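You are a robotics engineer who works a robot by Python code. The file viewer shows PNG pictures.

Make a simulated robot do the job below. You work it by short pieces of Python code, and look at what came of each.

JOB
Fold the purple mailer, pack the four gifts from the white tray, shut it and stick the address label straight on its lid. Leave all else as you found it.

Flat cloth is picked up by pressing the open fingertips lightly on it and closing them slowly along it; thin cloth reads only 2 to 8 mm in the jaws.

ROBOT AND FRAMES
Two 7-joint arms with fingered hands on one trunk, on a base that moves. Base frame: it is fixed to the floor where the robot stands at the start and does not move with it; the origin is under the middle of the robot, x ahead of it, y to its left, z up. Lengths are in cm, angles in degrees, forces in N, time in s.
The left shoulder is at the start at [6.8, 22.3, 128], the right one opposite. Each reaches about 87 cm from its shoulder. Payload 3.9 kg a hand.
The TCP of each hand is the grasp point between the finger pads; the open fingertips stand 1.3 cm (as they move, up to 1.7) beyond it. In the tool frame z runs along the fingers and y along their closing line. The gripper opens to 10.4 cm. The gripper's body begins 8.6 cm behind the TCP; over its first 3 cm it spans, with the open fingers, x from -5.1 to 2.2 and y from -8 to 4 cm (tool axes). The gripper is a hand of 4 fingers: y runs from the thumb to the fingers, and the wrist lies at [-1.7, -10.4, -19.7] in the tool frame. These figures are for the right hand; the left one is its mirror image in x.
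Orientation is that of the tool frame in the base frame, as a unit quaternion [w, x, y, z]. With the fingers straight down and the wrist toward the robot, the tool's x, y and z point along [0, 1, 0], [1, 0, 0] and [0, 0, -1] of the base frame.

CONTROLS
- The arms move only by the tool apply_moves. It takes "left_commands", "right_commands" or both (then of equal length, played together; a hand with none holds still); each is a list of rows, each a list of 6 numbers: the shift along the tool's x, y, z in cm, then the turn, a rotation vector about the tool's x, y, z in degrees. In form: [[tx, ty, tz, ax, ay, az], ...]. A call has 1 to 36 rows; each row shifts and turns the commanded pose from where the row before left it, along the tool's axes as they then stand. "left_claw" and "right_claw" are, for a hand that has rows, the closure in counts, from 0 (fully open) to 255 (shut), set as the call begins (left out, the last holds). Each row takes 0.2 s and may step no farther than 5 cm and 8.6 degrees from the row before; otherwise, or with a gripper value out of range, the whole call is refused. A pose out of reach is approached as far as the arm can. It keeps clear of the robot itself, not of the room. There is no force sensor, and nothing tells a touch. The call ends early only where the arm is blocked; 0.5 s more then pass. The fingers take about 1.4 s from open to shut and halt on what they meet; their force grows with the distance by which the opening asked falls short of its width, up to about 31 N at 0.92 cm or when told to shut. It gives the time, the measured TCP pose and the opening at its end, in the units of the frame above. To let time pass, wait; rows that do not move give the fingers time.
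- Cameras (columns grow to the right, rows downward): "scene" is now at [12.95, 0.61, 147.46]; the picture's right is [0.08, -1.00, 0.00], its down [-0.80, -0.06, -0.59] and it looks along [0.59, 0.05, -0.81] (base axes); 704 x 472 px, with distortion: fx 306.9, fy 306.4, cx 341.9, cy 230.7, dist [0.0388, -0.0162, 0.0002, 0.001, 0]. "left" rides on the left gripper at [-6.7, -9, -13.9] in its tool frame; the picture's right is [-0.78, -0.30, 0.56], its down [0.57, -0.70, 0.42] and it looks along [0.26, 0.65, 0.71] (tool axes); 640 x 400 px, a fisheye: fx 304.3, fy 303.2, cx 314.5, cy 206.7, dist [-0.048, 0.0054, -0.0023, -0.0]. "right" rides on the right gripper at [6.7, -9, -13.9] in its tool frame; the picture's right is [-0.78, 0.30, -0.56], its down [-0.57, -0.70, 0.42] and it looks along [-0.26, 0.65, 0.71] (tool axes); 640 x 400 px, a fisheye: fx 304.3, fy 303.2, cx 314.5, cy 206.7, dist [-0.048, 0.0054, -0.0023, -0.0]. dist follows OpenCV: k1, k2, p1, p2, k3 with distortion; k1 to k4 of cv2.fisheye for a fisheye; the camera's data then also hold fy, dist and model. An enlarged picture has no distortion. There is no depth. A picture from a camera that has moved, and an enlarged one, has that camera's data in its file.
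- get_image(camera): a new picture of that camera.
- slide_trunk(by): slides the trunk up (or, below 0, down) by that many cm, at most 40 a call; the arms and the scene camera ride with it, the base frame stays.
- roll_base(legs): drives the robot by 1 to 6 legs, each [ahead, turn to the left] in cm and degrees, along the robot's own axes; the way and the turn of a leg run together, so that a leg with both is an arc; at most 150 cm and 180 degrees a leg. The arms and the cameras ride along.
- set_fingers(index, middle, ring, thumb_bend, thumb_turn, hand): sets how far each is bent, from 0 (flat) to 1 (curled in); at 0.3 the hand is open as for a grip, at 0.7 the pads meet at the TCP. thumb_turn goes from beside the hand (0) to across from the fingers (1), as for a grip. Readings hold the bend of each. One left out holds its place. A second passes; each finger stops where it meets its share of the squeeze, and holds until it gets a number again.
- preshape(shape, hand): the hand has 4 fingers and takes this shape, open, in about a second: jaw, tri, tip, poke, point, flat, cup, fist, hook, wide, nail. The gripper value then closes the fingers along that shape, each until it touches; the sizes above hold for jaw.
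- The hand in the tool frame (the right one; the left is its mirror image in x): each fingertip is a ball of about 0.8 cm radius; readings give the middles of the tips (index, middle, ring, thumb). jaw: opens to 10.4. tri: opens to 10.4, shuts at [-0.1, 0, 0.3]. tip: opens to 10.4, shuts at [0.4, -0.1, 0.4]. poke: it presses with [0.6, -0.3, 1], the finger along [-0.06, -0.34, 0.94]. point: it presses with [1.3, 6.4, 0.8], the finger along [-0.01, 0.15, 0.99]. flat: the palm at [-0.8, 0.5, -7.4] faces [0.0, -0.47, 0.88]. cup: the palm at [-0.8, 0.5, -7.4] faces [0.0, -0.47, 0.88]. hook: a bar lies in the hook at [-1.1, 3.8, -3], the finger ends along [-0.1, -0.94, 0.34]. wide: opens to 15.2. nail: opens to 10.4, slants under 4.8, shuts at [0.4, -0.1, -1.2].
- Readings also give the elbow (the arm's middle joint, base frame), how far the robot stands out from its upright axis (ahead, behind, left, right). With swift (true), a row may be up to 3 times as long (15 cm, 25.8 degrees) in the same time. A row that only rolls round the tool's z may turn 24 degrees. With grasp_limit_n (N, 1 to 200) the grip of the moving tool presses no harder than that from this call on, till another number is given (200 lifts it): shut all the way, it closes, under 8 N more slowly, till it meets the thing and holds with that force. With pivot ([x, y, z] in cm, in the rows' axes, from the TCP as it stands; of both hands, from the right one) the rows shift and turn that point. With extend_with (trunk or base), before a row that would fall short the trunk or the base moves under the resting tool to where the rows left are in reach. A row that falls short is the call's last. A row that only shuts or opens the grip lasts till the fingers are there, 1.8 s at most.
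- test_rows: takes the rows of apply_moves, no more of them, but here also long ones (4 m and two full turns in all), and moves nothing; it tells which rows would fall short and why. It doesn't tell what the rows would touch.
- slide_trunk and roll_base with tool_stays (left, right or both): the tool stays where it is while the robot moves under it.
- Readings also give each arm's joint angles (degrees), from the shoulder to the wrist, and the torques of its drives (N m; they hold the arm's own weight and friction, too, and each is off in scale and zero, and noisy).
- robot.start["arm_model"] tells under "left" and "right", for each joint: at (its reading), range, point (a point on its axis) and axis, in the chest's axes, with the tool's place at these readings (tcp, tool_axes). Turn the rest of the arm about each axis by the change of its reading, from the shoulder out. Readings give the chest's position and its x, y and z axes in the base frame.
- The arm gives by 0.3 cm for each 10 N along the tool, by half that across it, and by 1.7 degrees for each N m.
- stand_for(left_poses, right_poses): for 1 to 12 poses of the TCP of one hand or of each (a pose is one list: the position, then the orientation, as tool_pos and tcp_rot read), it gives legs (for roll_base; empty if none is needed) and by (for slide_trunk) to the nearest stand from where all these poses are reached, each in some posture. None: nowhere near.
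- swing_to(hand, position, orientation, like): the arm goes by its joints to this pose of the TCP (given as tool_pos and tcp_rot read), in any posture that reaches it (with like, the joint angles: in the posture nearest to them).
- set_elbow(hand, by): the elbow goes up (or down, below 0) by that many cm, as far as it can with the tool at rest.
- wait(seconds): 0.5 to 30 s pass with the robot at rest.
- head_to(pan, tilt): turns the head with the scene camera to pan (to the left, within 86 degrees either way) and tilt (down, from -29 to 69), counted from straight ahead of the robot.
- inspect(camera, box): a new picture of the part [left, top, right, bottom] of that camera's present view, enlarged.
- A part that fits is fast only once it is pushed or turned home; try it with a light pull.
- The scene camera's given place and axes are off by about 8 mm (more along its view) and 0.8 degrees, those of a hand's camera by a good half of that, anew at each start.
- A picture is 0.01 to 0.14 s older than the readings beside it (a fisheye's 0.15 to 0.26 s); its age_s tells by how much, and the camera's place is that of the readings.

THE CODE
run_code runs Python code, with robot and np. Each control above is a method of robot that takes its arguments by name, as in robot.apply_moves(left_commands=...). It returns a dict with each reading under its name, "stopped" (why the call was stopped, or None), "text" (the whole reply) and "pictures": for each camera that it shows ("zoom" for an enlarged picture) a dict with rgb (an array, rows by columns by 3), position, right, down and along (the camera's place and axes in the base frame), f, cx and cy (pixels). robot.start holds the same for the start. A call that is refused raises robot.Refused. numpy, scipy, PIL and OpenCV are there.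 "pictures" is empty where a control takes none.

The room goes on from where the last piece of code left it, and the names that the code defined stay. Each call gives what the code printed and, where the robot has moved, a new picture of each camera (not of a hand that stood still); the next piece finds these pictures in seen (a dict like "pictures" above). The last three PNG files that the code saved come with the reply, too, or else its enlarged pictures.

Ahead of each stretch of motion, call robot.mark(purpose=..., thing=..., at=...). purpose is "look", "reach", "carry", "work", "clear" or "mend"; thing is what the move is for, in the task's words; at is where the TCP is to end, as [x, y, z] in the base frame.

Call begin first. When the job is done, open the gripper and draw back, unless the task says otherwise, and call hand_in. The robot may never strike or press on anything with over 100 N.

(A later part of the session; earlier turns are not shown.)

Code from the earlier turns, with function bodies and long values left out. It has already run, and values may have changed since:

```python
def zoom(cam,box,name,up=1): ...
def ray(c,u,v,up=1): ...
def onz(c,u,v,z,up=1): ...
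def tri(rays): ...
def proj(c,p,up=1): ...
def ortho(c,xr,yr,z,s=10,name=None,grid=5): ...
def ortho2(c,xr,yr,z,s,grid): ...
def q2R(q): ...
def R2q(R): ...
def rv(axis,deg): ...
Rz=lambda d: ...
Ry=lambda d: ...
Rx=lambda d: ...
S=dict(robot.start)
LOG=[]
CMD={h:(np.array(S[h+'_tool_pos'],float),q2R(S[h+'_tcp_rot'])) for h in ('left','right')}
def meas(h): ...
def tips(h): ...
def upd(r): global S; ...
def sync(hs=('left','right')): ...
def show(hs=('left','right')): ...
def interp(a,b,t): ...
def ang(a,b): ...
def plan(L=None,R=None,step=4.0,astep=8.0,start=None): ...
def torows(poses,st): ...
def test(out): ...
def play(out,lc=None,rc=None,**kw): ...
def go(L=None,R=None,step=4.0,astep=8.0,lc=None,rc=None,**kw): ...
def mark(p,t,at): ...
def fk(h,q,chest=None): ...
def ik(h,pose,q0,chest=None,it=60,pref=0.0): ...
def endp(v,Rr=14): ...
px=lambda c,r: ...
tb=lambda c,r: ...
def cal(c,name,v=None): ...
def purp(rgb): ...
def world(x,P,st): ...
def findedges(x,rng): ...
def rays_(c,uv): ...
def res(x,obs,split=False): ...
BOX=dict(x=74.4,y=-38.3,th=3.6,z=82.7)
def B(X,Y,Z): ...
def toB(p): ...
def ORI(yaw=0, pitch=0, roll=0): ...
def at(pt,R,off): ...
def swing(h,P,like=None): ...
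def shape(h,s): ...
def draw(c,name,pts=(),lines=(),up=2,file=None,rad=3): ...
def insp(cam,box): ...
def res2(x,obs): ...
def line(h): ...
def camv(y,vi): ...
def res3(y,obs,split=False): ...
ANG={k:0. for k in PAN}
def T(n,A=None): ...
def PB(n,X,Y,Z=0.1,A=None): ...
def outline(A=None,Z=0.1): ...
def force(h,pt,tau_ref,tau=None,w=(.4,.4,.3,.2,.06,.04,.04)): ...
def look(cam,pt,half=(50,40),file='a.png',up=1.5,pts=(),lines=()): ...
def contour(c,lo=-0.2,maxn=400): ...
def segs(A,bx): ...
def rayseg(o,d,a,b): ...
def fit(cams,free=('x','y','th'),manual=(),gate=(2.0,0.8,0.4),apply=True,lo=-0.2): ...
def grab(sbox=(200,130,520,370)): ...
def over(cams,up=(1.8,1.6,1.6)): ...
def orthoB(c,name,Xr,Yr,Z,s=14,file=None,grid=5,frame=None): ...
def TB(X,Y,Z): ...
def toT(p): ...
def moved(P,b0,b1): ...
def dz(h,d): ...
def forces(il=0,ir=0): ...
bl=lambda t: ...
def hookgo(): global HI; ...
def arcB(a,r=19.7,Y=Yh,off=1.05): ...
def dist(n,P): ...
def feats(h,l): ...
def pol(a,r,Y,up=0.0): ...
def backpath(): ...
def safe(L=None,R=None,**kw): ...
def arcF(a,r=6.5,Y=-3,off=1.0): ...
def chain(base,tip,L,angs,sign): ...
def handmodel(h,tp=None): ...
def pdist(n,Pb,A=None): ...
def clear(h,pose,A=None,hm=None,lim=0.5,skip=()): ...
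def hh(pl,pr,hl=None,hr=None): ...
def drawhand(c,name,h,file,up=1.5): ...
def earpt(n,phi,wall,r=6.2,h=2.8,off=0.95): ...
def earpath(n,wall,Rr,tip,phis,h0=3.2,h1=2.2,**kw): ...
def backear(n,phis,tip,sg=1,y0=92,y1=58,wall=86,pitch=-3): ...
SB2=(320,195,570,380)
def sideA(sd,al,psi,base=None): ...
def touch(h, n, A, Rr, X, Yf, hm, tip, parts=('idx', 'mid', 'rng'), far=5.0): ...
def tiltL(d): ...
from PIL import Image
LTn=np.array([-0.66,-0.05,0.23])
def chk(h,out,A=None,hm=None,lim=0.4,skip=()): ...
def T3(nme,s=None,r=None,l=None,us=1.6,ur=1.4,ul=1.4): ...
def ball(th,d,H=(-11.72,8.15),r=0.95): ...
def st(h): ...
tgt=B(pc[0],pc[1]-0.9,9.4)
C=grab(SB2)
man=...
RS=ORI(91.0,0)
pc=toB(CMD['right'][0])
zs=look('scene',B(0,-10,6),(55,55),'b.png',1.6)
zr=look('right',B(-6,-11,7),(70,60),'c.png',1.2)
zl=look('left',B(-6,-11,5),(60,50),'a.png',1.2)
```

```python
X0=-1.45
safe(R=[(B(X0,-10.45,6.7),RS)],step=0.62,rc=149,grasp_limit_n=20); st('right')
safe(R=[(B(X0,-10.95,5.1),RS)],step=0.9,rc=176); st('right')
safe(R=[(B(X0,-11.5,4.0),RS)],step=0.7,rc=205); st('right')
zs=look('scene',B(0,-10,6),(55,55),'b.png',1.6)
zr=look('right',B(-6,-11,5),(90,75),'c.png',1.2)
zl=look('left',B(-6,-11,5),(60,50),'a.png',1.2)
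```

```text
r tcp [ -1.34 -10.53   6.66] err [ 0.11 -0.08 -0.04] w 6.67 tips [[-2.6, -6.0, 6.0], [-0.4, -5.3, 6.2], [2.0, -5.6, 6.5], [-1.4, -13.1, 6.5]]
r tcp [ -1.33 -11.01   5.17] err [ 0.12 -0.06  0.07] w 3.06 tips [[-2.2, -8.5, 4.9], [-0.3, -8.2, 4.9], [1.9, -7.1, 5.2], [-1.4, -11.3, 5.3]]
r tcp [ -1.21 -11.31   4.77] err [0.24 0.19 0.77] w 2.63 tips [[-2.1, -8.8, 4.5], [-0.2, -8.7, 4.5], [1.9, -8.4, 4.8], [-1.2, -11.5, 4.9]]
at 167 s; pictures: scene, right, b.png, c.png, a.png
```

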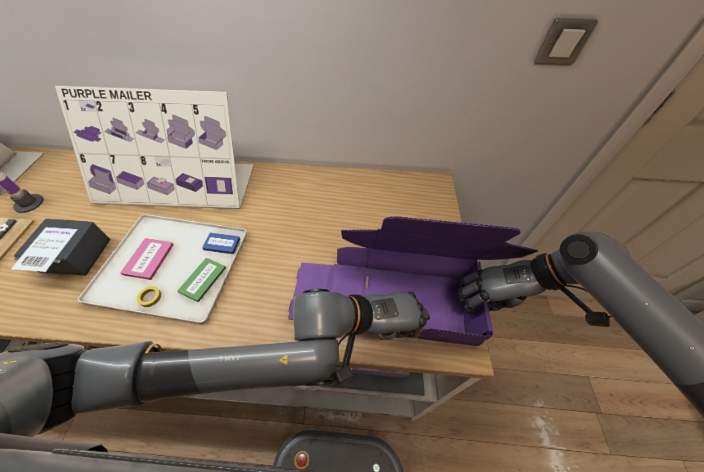

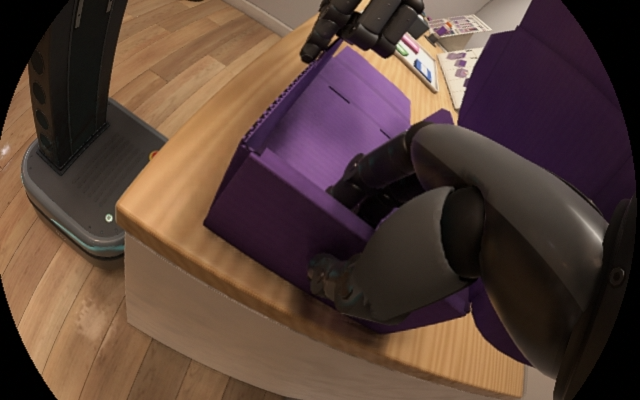

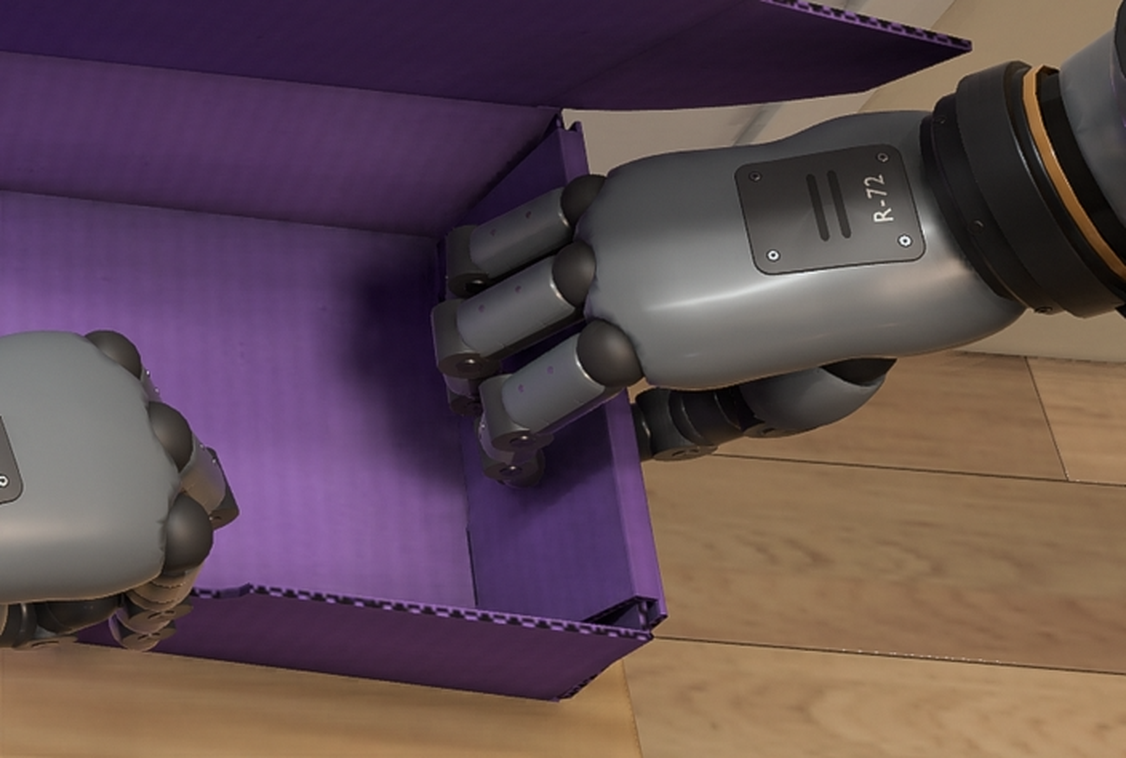

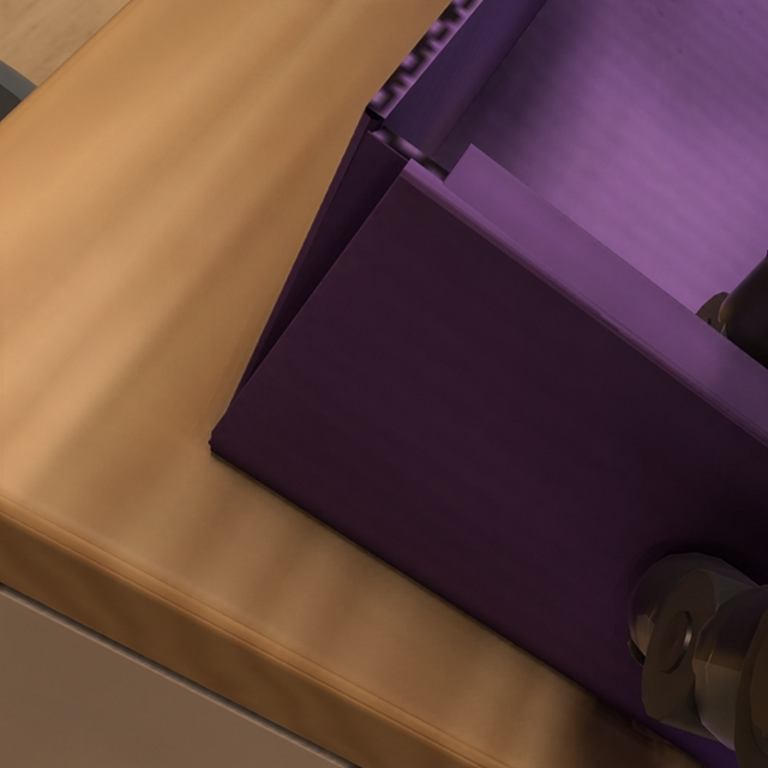

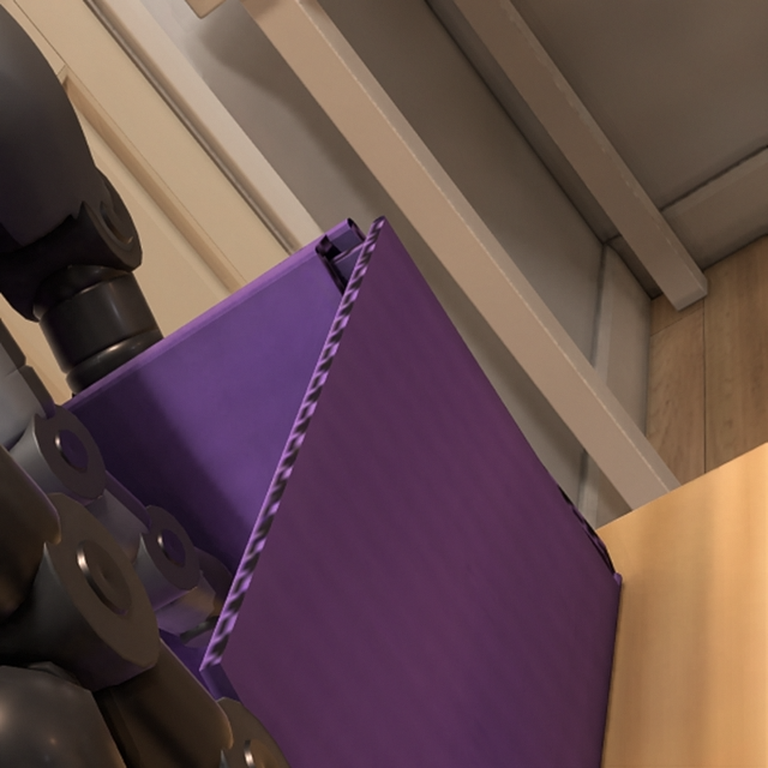

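```python
C=grab(SB2)
ANG.update(FeR=90,BeR=90,OR=90,SR=90,IR=88)
b_=B(0,1.7,0); BOX['x'],BOX['y']=float(b_[0]),float(b_[1])
fit(C,free=('x','y','th','F','B','lid','flR'),lo=-0.04)
st('right'); show(('right',))
z3=look('scene',B(-4,-11,1),(20,16),'b.png',1.3)
draw(z3,'scene',lines=outline(),up=1.3,file='a.png')
z4=look('scene',B(5,-11,1),(20,16),'c.png',1.3)
```

```text
fit {'x': 72.56, 'y': -52.88, 'th': 0.79, 'F': 83.5, 'B': 85.96, 'lid': 24.27, 'flR': 0.88} n [(374, 400), (272, 400), (291, 400)] rms 0.11 
r tcp [ -1.58 -12.96   4.77] err [0.25 0.18 0.77] w 2.63 tips [[-2.5, -10.4, 4.5], [-0.5, -10.4, 4.5], [1.6, -10.1, 4.8], [-1.6, -13.2, 4.9]]
right tcp [ 71.16 -65.86  86.77] err [0.25 0.18 0.77] [ 0.8  -0.23  0.13] w 2.63 jaw bend [0.57, 0.56, 0.55, 0.76, 1.0] 
   q [-0.7, 54.5, -14.8, 107.9, 87.1, -73.4, -70.7] elbow [39.32, -84.65, 112.76] 
   tau [2.61, 9.02, 3.29, 1.47, -2.0, -0.31, -0.36] 
   tips [[0.89, 2.53, 0.35], [-1.09, 2.57, 0.33], [-3.18, 2.85, 0.07], [0.01, -0.21, -0.12]]
at 167 s; pictures: b.png, a.png, c.png
```

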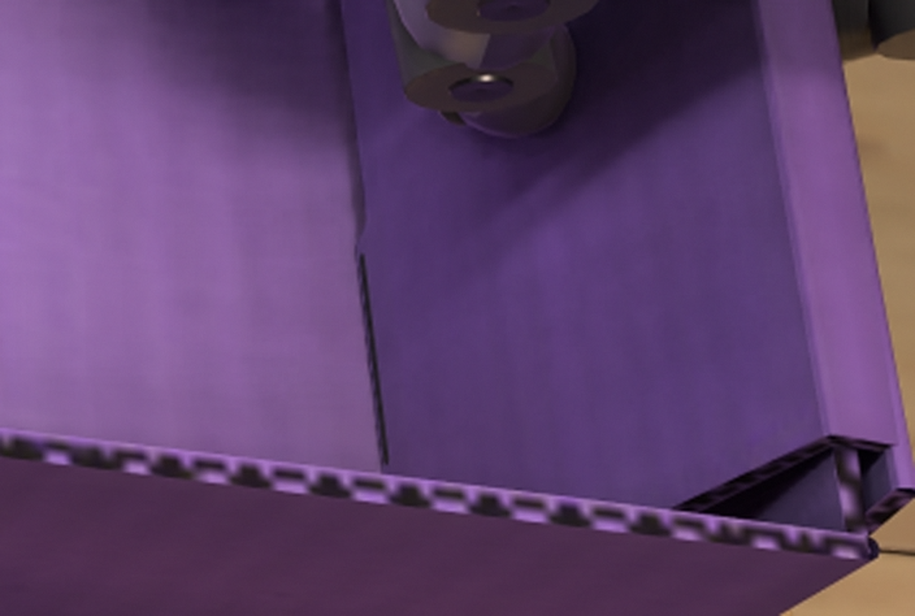

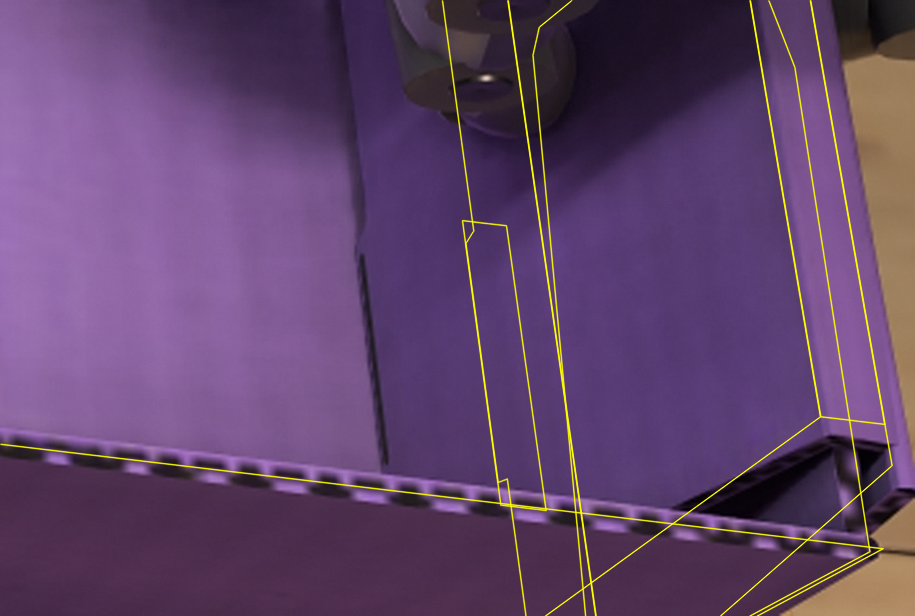

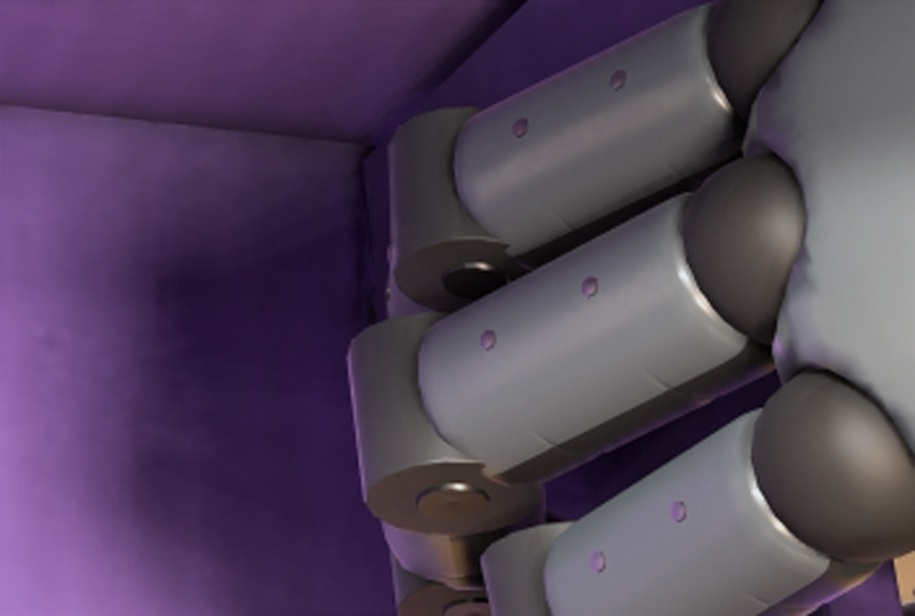

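```python
p0,R0=CMD['right']; Pup=(p0+np.array([0,0,0.95]),R0)
safe(R=[Pup],step=0.5); st('right')
safe(R=[Pup,Pup,Pup],rc=255,grasp_limit_n=30); st('right'); show(('right',))
z3=look('scene',B(-4,-11,1),(20,16),'b.png',1.3)
draw(z3,'scene',lines=outline(),up=1.3,file='a.png')
zr=look('right',B(-6,-11,5),(90,75),'c.png',1.2)
```

```text
r tcp [ -1.73 -13.1    5.01] err [0.1  0.04 0.06] w 2.42 tips [[-2.6, -10.6, 4.7], [-0.6, -10.5, 4.7], [1.5, -10.6, 5.0], [-1.6, -13.3, 5.0]]
r tcp [ -1.65 -13.14   4.88] err [ 0.18  0.   -0.07] w 1.9 tips [[-2.5, -10.9, 4.6], [-0.6, -10.9, 4.7], [1.4, -10.9, 4.9], [-1.6, -12.9, 5.0]]
right tcp [ 71.09 -66.04  86.88] err [ 0.18  0.   -0.07] [0.11 0.23 0.13] w 1.9 jaw bend [0.6, 0.59, 0.59, 0.76, 1.0] 
   q [-0.8, 55.0, -14.8, 108.7, 86.6, -73.7, -69.8] elbow [39.19, -84.75, 112.63] 
   tau [7.8, 8.26, 7.29, 6.74, -0.11, 0.15, 0.01] 
   tips [[0.88, 2.2, 0.27], [-1.09, 2.25, 0.16], [-3.08, 2.29, -0.03], [0.0, 0.28, -0.12]]
at 169 s; pictures: scene, right, b.png, a.png, c.png
```

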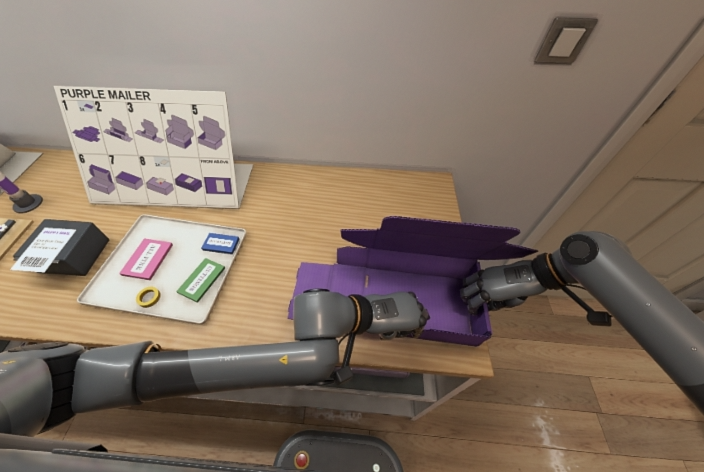

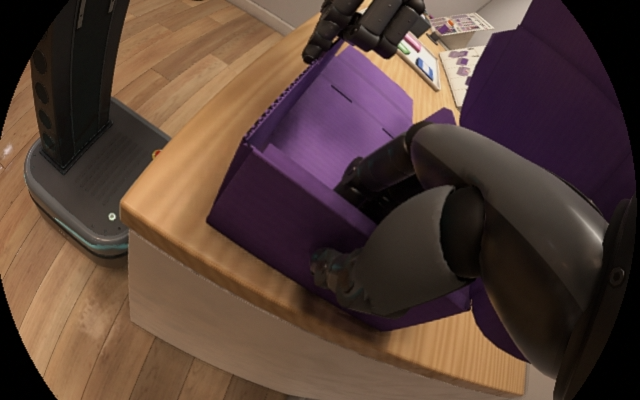

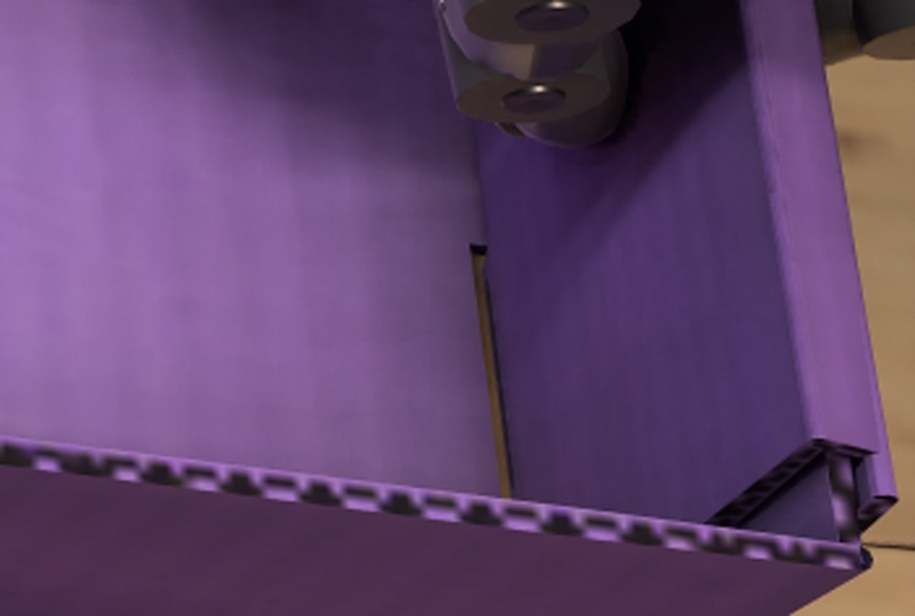

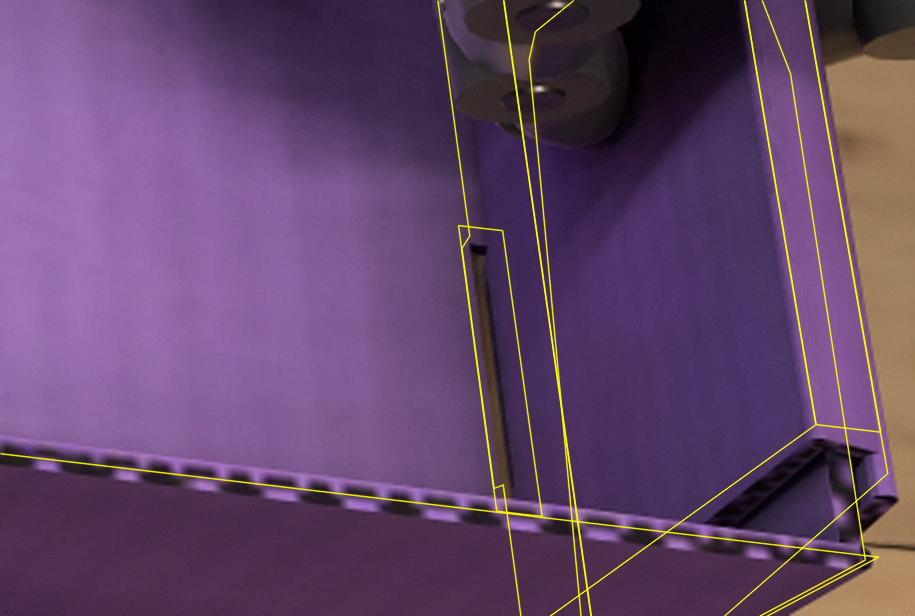

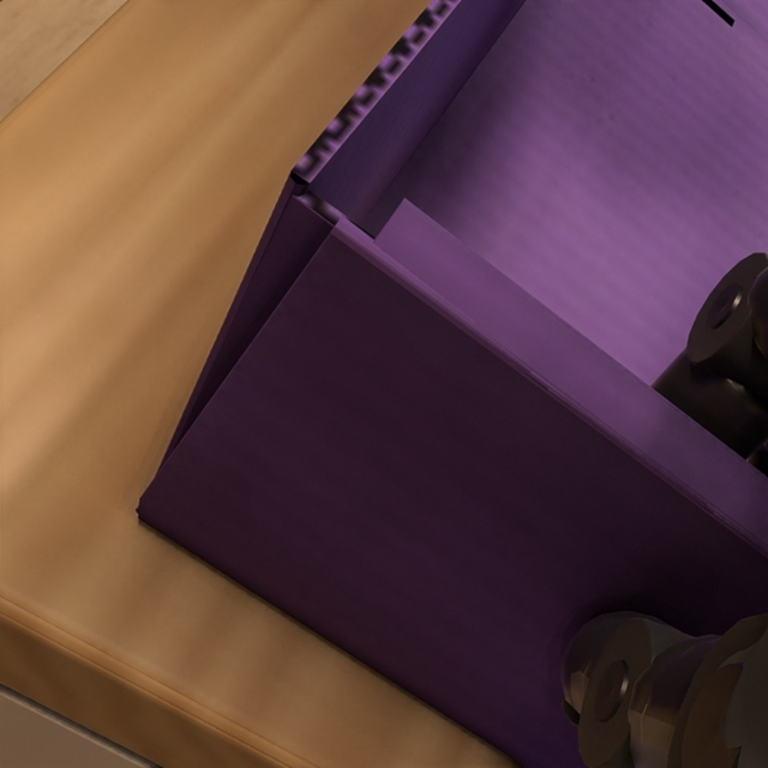

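```python
for l in LOG[-2:]: print(l['text'][:2500]); print('----')
print([i for i,l in enumerate(LOG) if 'click' in l['text'].lower()])
z3=look('scene',B(-4,-11.4,0.3),(8,8),'b.png',1.0)
z4=look('scene',B(4.5,-11.4,0.3),(14,14),'a.png',1.0)
z5=look('right',B(-7.7,-12,8),(25,25),'c.png',1.0)
```

```text
clock: 167.5
left_tool_pos: [63.39, -50.98, 88.83]
left_tcp_rot: [0.223, 0.959, 0.17, 0.039]
left_gripper_width: 0.02
left_shape: poke
left_bend: [0.71, 0.93, 0.95, 1.0, 1.0]
left_fingertips: [[-0.71, 0.04, 0.44], [1.09, -0.39, -4.48], [3.06, -0.67, -5.45], [-0.7, -0.38, -4.09]]
left_joint angles: [20.2, 36.4, -74.9, 114.1, 12.8, -20.7, 17.2]
left_joint torques: [7.64, -0.29, 5.13, 8.11, -0.73, 0.9, -0.05]
left_elbow: [43.81, -2.45, 107.18]
right_tool_pos: [71.01, -66.0, 87.01]
right_tcp_rot: [-0.002, -0.006, 1.0, 0.002]
right_gripper_width: 2.42
right_shape: jaw
right_bend: [0.57, 0.57, 0.57, 0.76, 1.0]
right_fingertips: [[0.89, 2.53, 0.35], [-1.09, 2.57, 0.33], [-3.24, 2.54, -0.03], [-0.09, -0.19, -0.04]]
right_joint angles: [-0.9, 55.0, -14.6, 108.7, 86.8, -73.8, -69.9]
right_joint torques: [7.55, 9.04, 6.77, 5.34, -0.59, 0.02, -0.03]
right_elbow: [39.19, -84.75, 112.63]
right joints allow a turn about the tool's z of: [160.0, -150.0]
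trunk travel left (down, up): [-75.3, 18.7]
robot x, y, heading: [27.54, -39.71, 3.0]
stands out: [48.0, 23.9, 43.0, 53.4]
chest position: [27.44, -39.91, 130.11]
chest axes: [[0.9986, 0.0522, 0.0001], [-0.0522, 0.9986, 0.0001], [-0.0001, -0.0001, 1.0]]
head pan, tilt: [4.4, 53.7]
----
clock: 169.1
left_tool_pos: [63.41, -50.98, 88.81]
left_tcp_rot: [0.223, 0.959, 0.17, 0.038]
left_gripper_width: 0.02
left_shape: poke
left_bend: [0.71, 0.93, 0.95, 1.0, 1.0]
left_fingertips: [[-0.71, 0.04, 0.44], [1.09, -0.39, -4.48], [3.06, -0.67, -5.45], [-0.7, -0.38, -4.09]]
left_joint angles: [20.2, 36.4, -74.9, 114.1, 12.8, -20.6, 17.2]
left_joint torques: [7.27, -0.76, 5.03, 8.21, -0.7, 0.93, -0.01]
left_elbow: [43.81, -2.45, 107.18]
right_tool_pos: [71.09, -66.04, 86.88]
right_tcp_rot: [-0.002, -0.006, 1.0, 0.001]
right_gripper_width: 1.9
right_shape: jaw
right_bend: [0.6, 0.59, 0.59, 0.76, 1.0]
right_fingertips: [[0.88, 2.2, 0.27], [-1.09, 2.25, 0.16], [-3.08, 2.29, -0.03], [0.0, 0.28, -0.12]]
right_joint angles: [-0.8, 55.0, -14.8, 108.7, 86.6, -73.7, -69.8]
right_joint torques: [7.8, 8.26, 7.29, 6.74, -0.11, 0.15, 0.01]
right_elbow: [39.19, -84.75, 112.63]
right joints allow a turn about the tool's z of: [160.0, -150.0]
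trunk travel left (down, up): [-75.3, 18.7]
robot x, y, heading: [27.53, -39.71, 3.0]
stands out: [48.0, 23.9, 43.0, 53.4]
chest position: [27.47, -39.93, 130.13]
chest axes: [[0.9986, 0.0521, -0.0001], [-0.0521, 0.9986, 0.0002], [0.0001, -0.0002, 1.0]]
head pan, tilt: [4.4, 53.7]
----
[]
at 169 s; pictures: b.png, a.png, c.png
```

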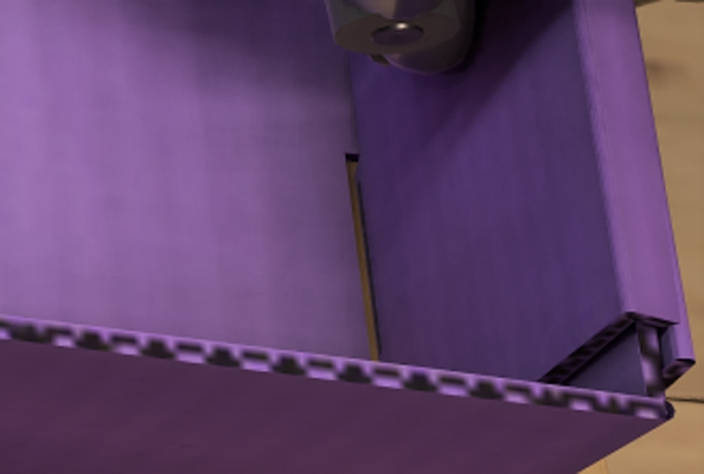

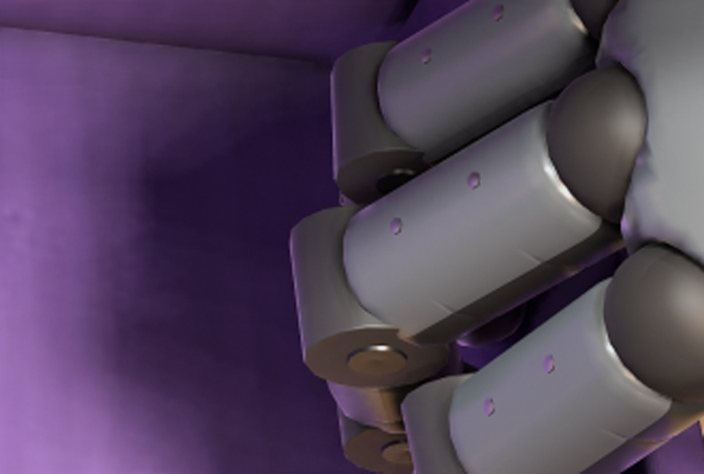

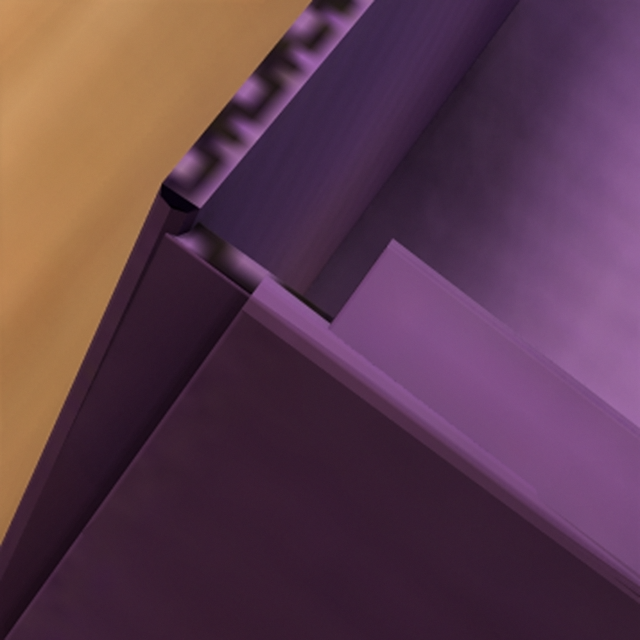

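```python
za=look('scene',B(-5,-11.6,3),(14,14),'a.png',1.2)
p0,R0=CMD['right']; Pdn=(p0+np.array([0,0,-1.3]),R0)
mark('work','tabs of the right inner wall',Pdn[0])
safe(R=[Pdn],step=0.45); st('right'); line('right')
zb=look('scene',B(-5,-11.6,3),(14,14),'b.png',1.2)
z5=look('right',B(-7.7,-12,8),(25,25),'c.png',1.0)
```

```text
r tcp [ -1.62 -13.13   4.82] err [0.21 0.01 1.17] w 1.91 tips [[-2.5, -10.9, 4.6], [-0.5, -10.9, 4.6], [1.5, -10.9, 4.9], [-1.6, -12.8, 4.9]]
r cmdz 85.65 err [0.21 0.01 1.17] [ 0.58 -0.46  0.25] tau [1.93, 5.33, 0.78, 1.9, -0.81, 0.07, -0.28] tips [0.88, 2.2, 0.27] [0.0, 0.28, -0.12]
at 170 s; pictures: scene, a.png, b.png, c.png
```

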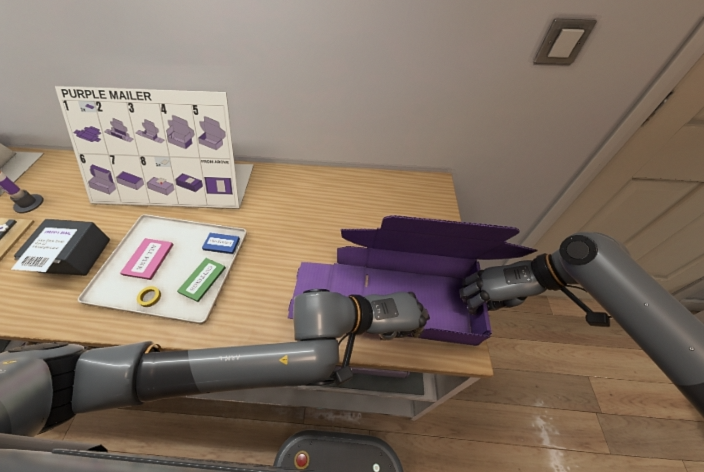

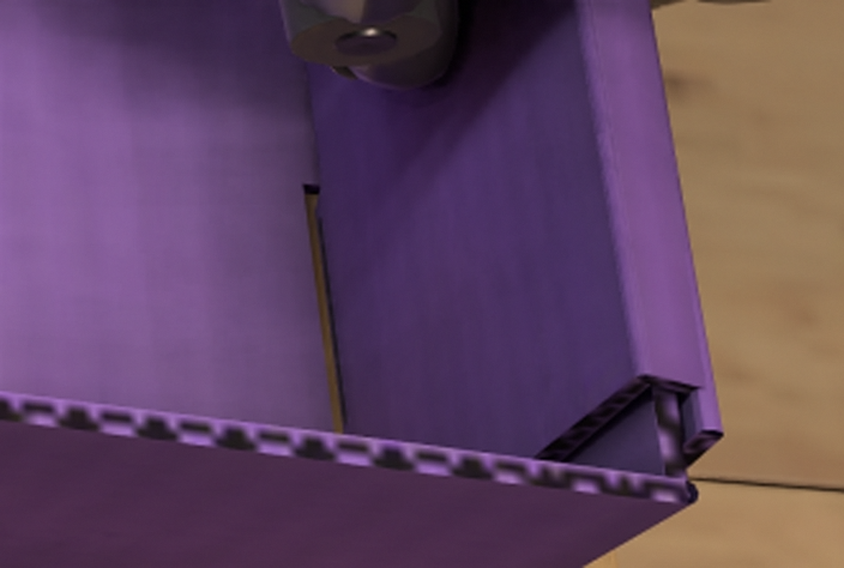

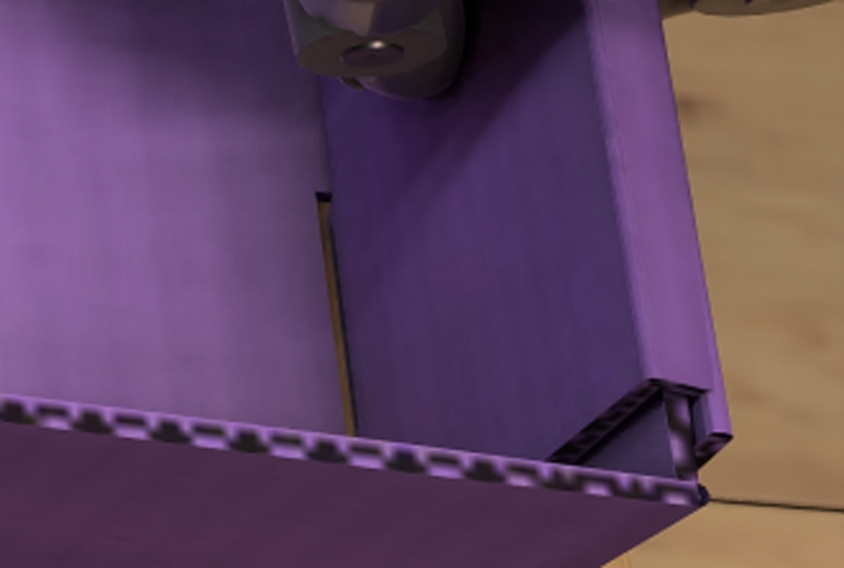

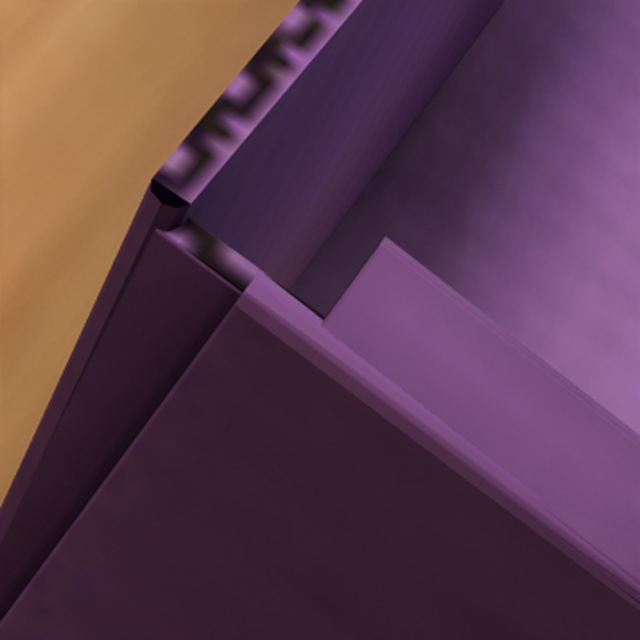

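```python
def onX(c,u,v,X,up=1):
    o,d=ray(c,u,v,up); o=toB(o); d=d@Rz(BOX['th']); return o+d*(X-o[0])/d[0]
z6=look('left',B(-7.7,-12,8),(14,14),'a.png',1.0)
z7=look('scene',B(-7.7,-12,8),(8,8),'b.png',1.0)
c5=cal(z5,'right')
print(toB(c5['position']),toB(cal(z6,'left')['position']))
```

```text
[ -8.21 -21.39  17.31] [-19.93  13.54  15.44]
at 170 s; pictures: a.png, b.png
```

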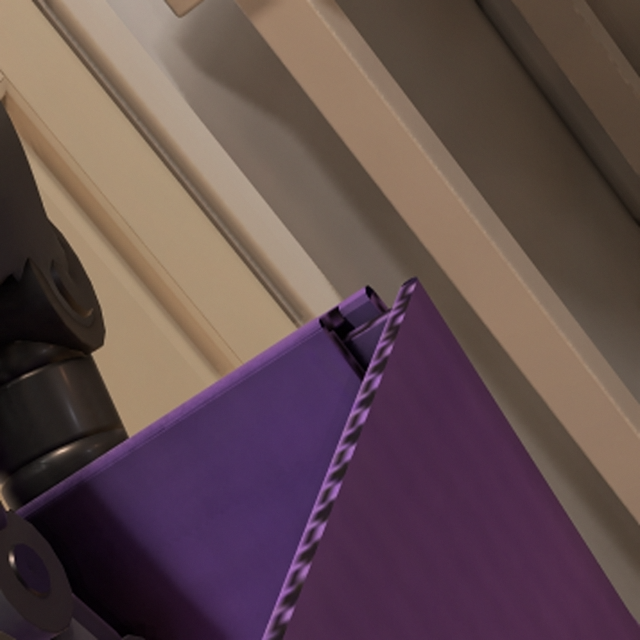

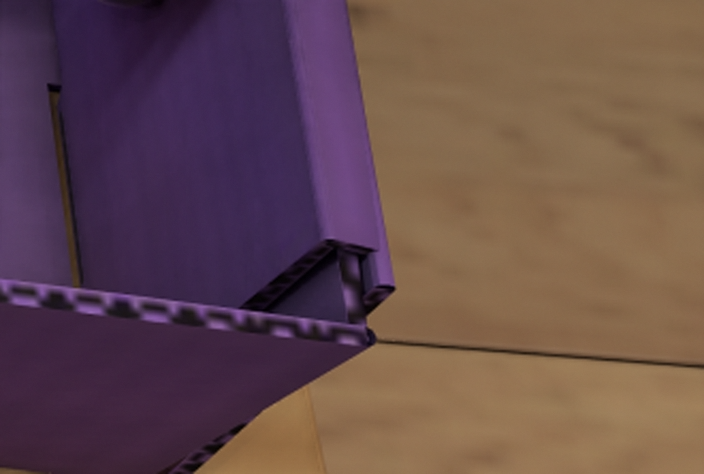

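```python
c7=cal(z7,'scene'); c6=cal(z6,'left')
im=Image.fromarray(z7['rgb']).crop((290,210,410,330)).resize((960,960),Image.BICUBIC); 
Image.fromarray(np.clip(np.array(im)*1.8,0,255).astype(np.uint8)).save('a.png')
im=Image.fromarray(z6['rgb']).crop((300,265,420,385)).resize((960,960),Image.BICUBIC)
Image.fromarray(np.clip(np.array(im)*1.8,0,255).astype(np.uint8)).save('b.png')
im=Image.fromarray(zb['rgb']).crop((240,110,360,330)).resize((600,1100),Image.BICUBIC)
Image.fromarray(np.clip(np.array(im)*1.8,0,255).astype(np.uint8)).save('c.png')
```

```text
at 170 s; pictures: a.png, b.png, c.png
```

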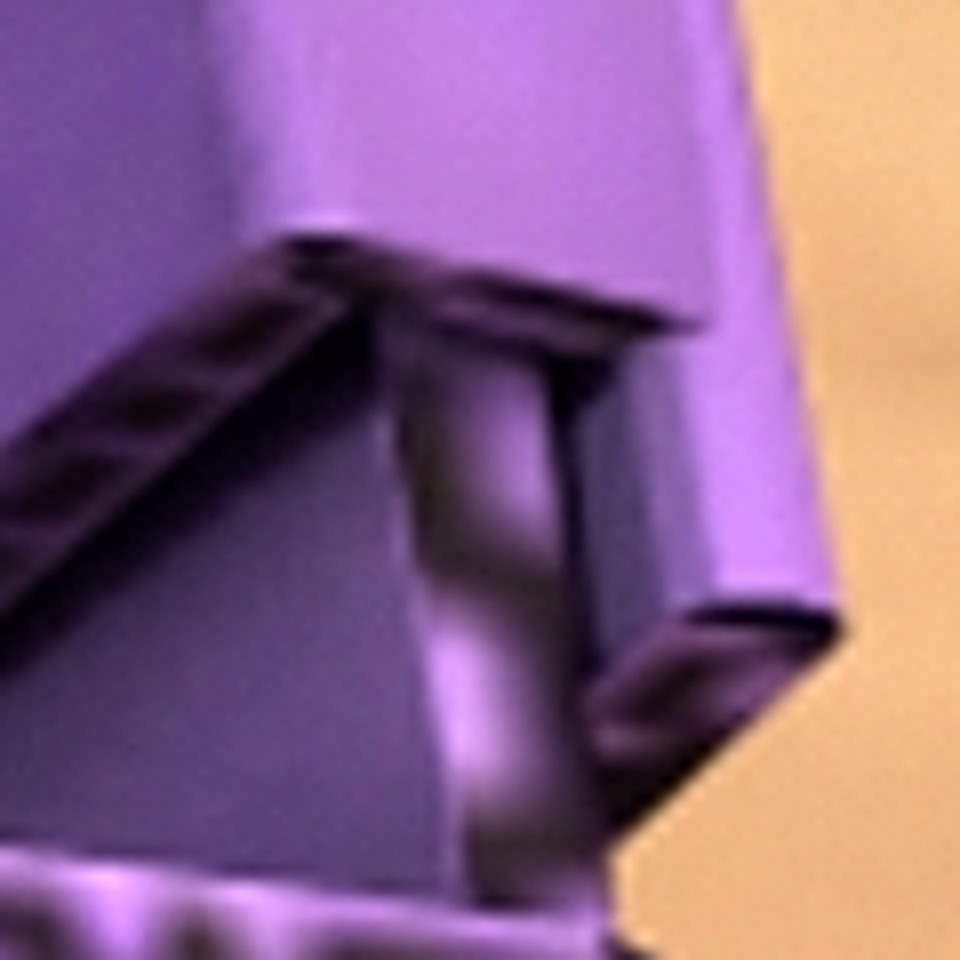

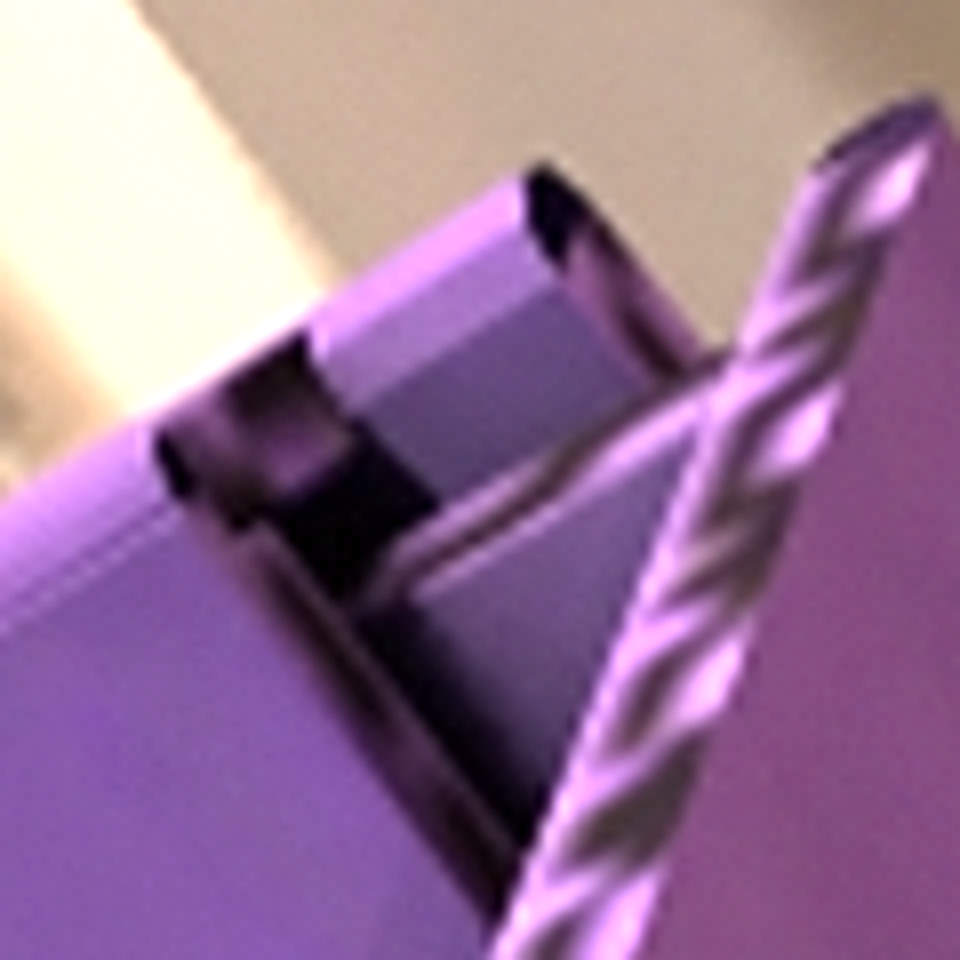

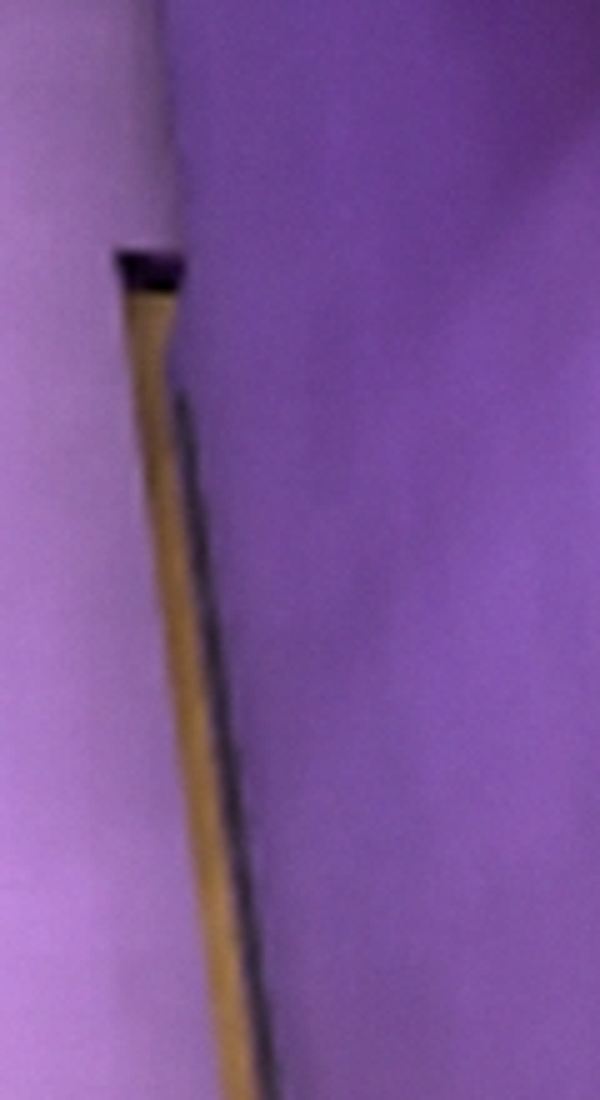

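```python
def cp(u,v,x0,y0,s=8): return (x0+(u+0.5)/s-0.5, y0+(v+0.5)/s-0.5)
for nme,u,v in [('inner top',345,238),('outer top',700,325),('inner under',380,312),('outer under',610,362)]:
    print('scene',nme,onX(c7,*cp(u,v,290,210),-7.75))
for nme,u,v in [('inner top',160,428),('outer top',305,333),('inner under',250,520),('outer under',355,430)]:
    print('left',nme,onX(c6,*cp(u,v,300,265),-7.75))
print('OR top',tri([ray(c7,*cp(770,605,290,210)),ray(c6,*cp(540,165,300,265))]))
print(toB(tri([ray(c7,*cp(770,605,290,210)),ray(c6,*cp(540,165,300,265))])[0]))
for nme,a,b,c_ in [('inner top',(345,238),(160,428),(384,240)),('outer top',(700,325),(305,333),(325,319))]:
    p,e=tri([ray(c7,*cp(*a,290,210)),ray(c6,*cp(*b,300,265)),ray(c5,*c_)]); print(nme,toB(p),e)
```

```text
scene inner top [ -7.75 -11.66   8.08]
scene outer top [ -7.75 -12.26   7.91]
scene inner under [ -7.75 -11.81   7.81]
scene outer under [ -7.75 -12.19   7.72]
left inner top [ -7.75 -11.92   8.1 ]
left outer top [ -7.75 -12.52   7.93]
left inner under [ -7.75 -11.96   7.9 ]
left outer under [ -7.75 -12.44   7.78]
OR top (array([ 64.44, -65.24,  90.04]), [0.06, 0.06])
[ -8.29 -12.24   8.04]
inner top [ -7.84 -11.55   8.27] [0.03, 0.1, 0.09]
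outer top [ -7.85 -12.14   8.1 ] [0.03, 0.1, 0.08]
at 170 s; pictures: none, as the robot has not moved
```

```python
b_=B(-0.26,0.08,0); BOX['x'],BOX['y']=float(b_[0]),float(b_[1])
ANG.update(SR=74,IR=106,F=85)
hr=handmodel('right'); hl=handmodel('left'); PR=meas('right')
def hdist(Pl,hl,Pr,hr):
    a=Pl[0]+hl[1]@Pl[1].T; b=Pr[0]+hr[1]@Pr[1].T
    d=np.linalg.norm(a[:,None]-b[None],axis=2)-hl[2][:,None]-hr[2][None]; i,j=np.unravel_index(d.argmin(),d.shape); return round(float(d.min()),1),hl[0][i],hr[0][j]
for yaw,pitch,roll in [(-72,26,0),(-72,45,0),(-55,35,0),(-45,40,0),(-30,35,0),(-72,30,-20),(-72,30,20),(-55,35,15),(-55,35,-15)]:
    P=at(B(-6.0,-11.7,9.0),ORI(yaw,pitch,roll),LTn)
    q,e,mg,pts=ik('left',P,S['left_joint angles'])
    print(yaw,pitch,roll,hdist(P,hl,PR,hr),clear('left',P,None,hl,0.6),np.round(q),round(e,2),round(mg), round(np.linalg.norm(pts[5]-pts[1]),1))
```

```text
-72 26 0 (-1.8, 'rng1', 'palm') {'FeR:idx3': 0.2, 'OR:idx3': 0.1, 'SR:idx3': -0.3, 'IR:idx3': -0.2} [ 31.  12. -75.  94.  16. -27.  18.] 0.0 35 48.9
-72 45 0 (-1.2, 'rng1', 'idx1') {'F:th0': 0.4, 'F:th1': 0.6, 'FeR:idx3': 0.3, 'OR:idx3': 0.1, 'SR:idx3': -0.2, 'IR:idx3': -0.1} [ 20.  12. -72.  89.  10.  -1.  12.] 0.0 35 50.5
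-55 35 0 (-0.8, 'rng1', 'idx1') {'FeR:idx3': 0.3, 'OR:idx3': 0.1, 'SR:idx3': -0.2, 'IR:idx3': -0.2} [  3.   0. -65.  90. -20. -21.  24.] 0.0 23 47.8
-45 40 0 (-0.1, 'mid1', 'idx1') {'FeR:idx3': 0.3, 'OR:idx3': 0.1, 'SR:idx3': -0.2, 'IR:idx3': -0.1} [-16. -11. -56.  83. -53.  -8.  35.] 0.0 12 48.5
-30 35 0 (-0.1, 'mid1', 'idx1') {'FeR:idx3': 0.3, 'OR:idx3': 0.1, 'SR:idx3': -0.3, 'IR:idx3': -0.2} [ -1.  -6. -68.  80. -69. -38.  74.] 0.0 17 49.0
-72 30 -20 (-2.0, 'mid1', 'palm') {'FeR:idx3': 0.3, 'OR:idx3': 0.1, 'SR:idx3': -0.2, 'IR:idx3': -0.2} [ 60.  18. -96.  88.  57.   3.  21.] 0.0 41 53.1
-72 30 20 (-0.6, 'rng1', 'palm') {'FeR:idx3': 0.3, 'OR:idx3': 0.1, 'SR:idx3': -0.3, 'IR:idx3': -0.2} [  8.   2. -69.  91. -23. -26.  15.] 0.0 25 47.4
-55 35 15 (0.0, 'rng1', 'idx1') {'FeR:idx3': 0.3, 'OR:idx3': 0.1, 'SR:idx3': -0.3, 'IR:idx3': -0.2} [ -0.  -2. -66.  84. -58. -25.  49.] 0.0 21 48.0
-55 35 -15 (-1.1, 'mid1', 'idx1') {'FeR:idx3': 0.3, 'OR:idx3': 0.1, 'SR:idx3': -0.2, 'IR:idx3': -0.1} [ 16.   9. -68.  92.  10. -16.  21.] 0.0 32 49.2
at 170 s; pictures: none, as the robot has not moved
```

```python
Pc=CMD['right']
safe(R=[Pc,Pc,Pc],rc=255,grasp_limit_n=8); st('right'); line('right')
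def stripcheck(sg=-1,f='a.png'):
    z=look('scene',B(-7.7,sg*12,8),(8,8),f,1.0)
    return z
z7=stripcheck(); z5=look('right',B(-7.7,-12,8),(25,25),'c.png',1.0); z6=look('left',B(-7.7,-12,8),(14,14),'b.png',1.0)
```

```text
r tcp [ -1.41 -13.09   3.85] err [0.16 0.13 0.2 ] w 1.83 tips [[-2.3, -10.9, 3.6], [-0.3, -10.8, 3.4], [1.7, -10.9, 3.9], [-1.3, -13.1, 3.9]]
r cmdz 85.65 err [0.16 0.13 0.2 ] [ 0.12 -0.11  0.25] tau [6.19, 7.81, 5.7, 4.76, -0.41, -0.07, -0.05] tips [0.88, 2.2, 0.27] [-0.12, -0.04, -0.05]
at 171 s; pictures: scene, right, a.png, c.png, b.png
```

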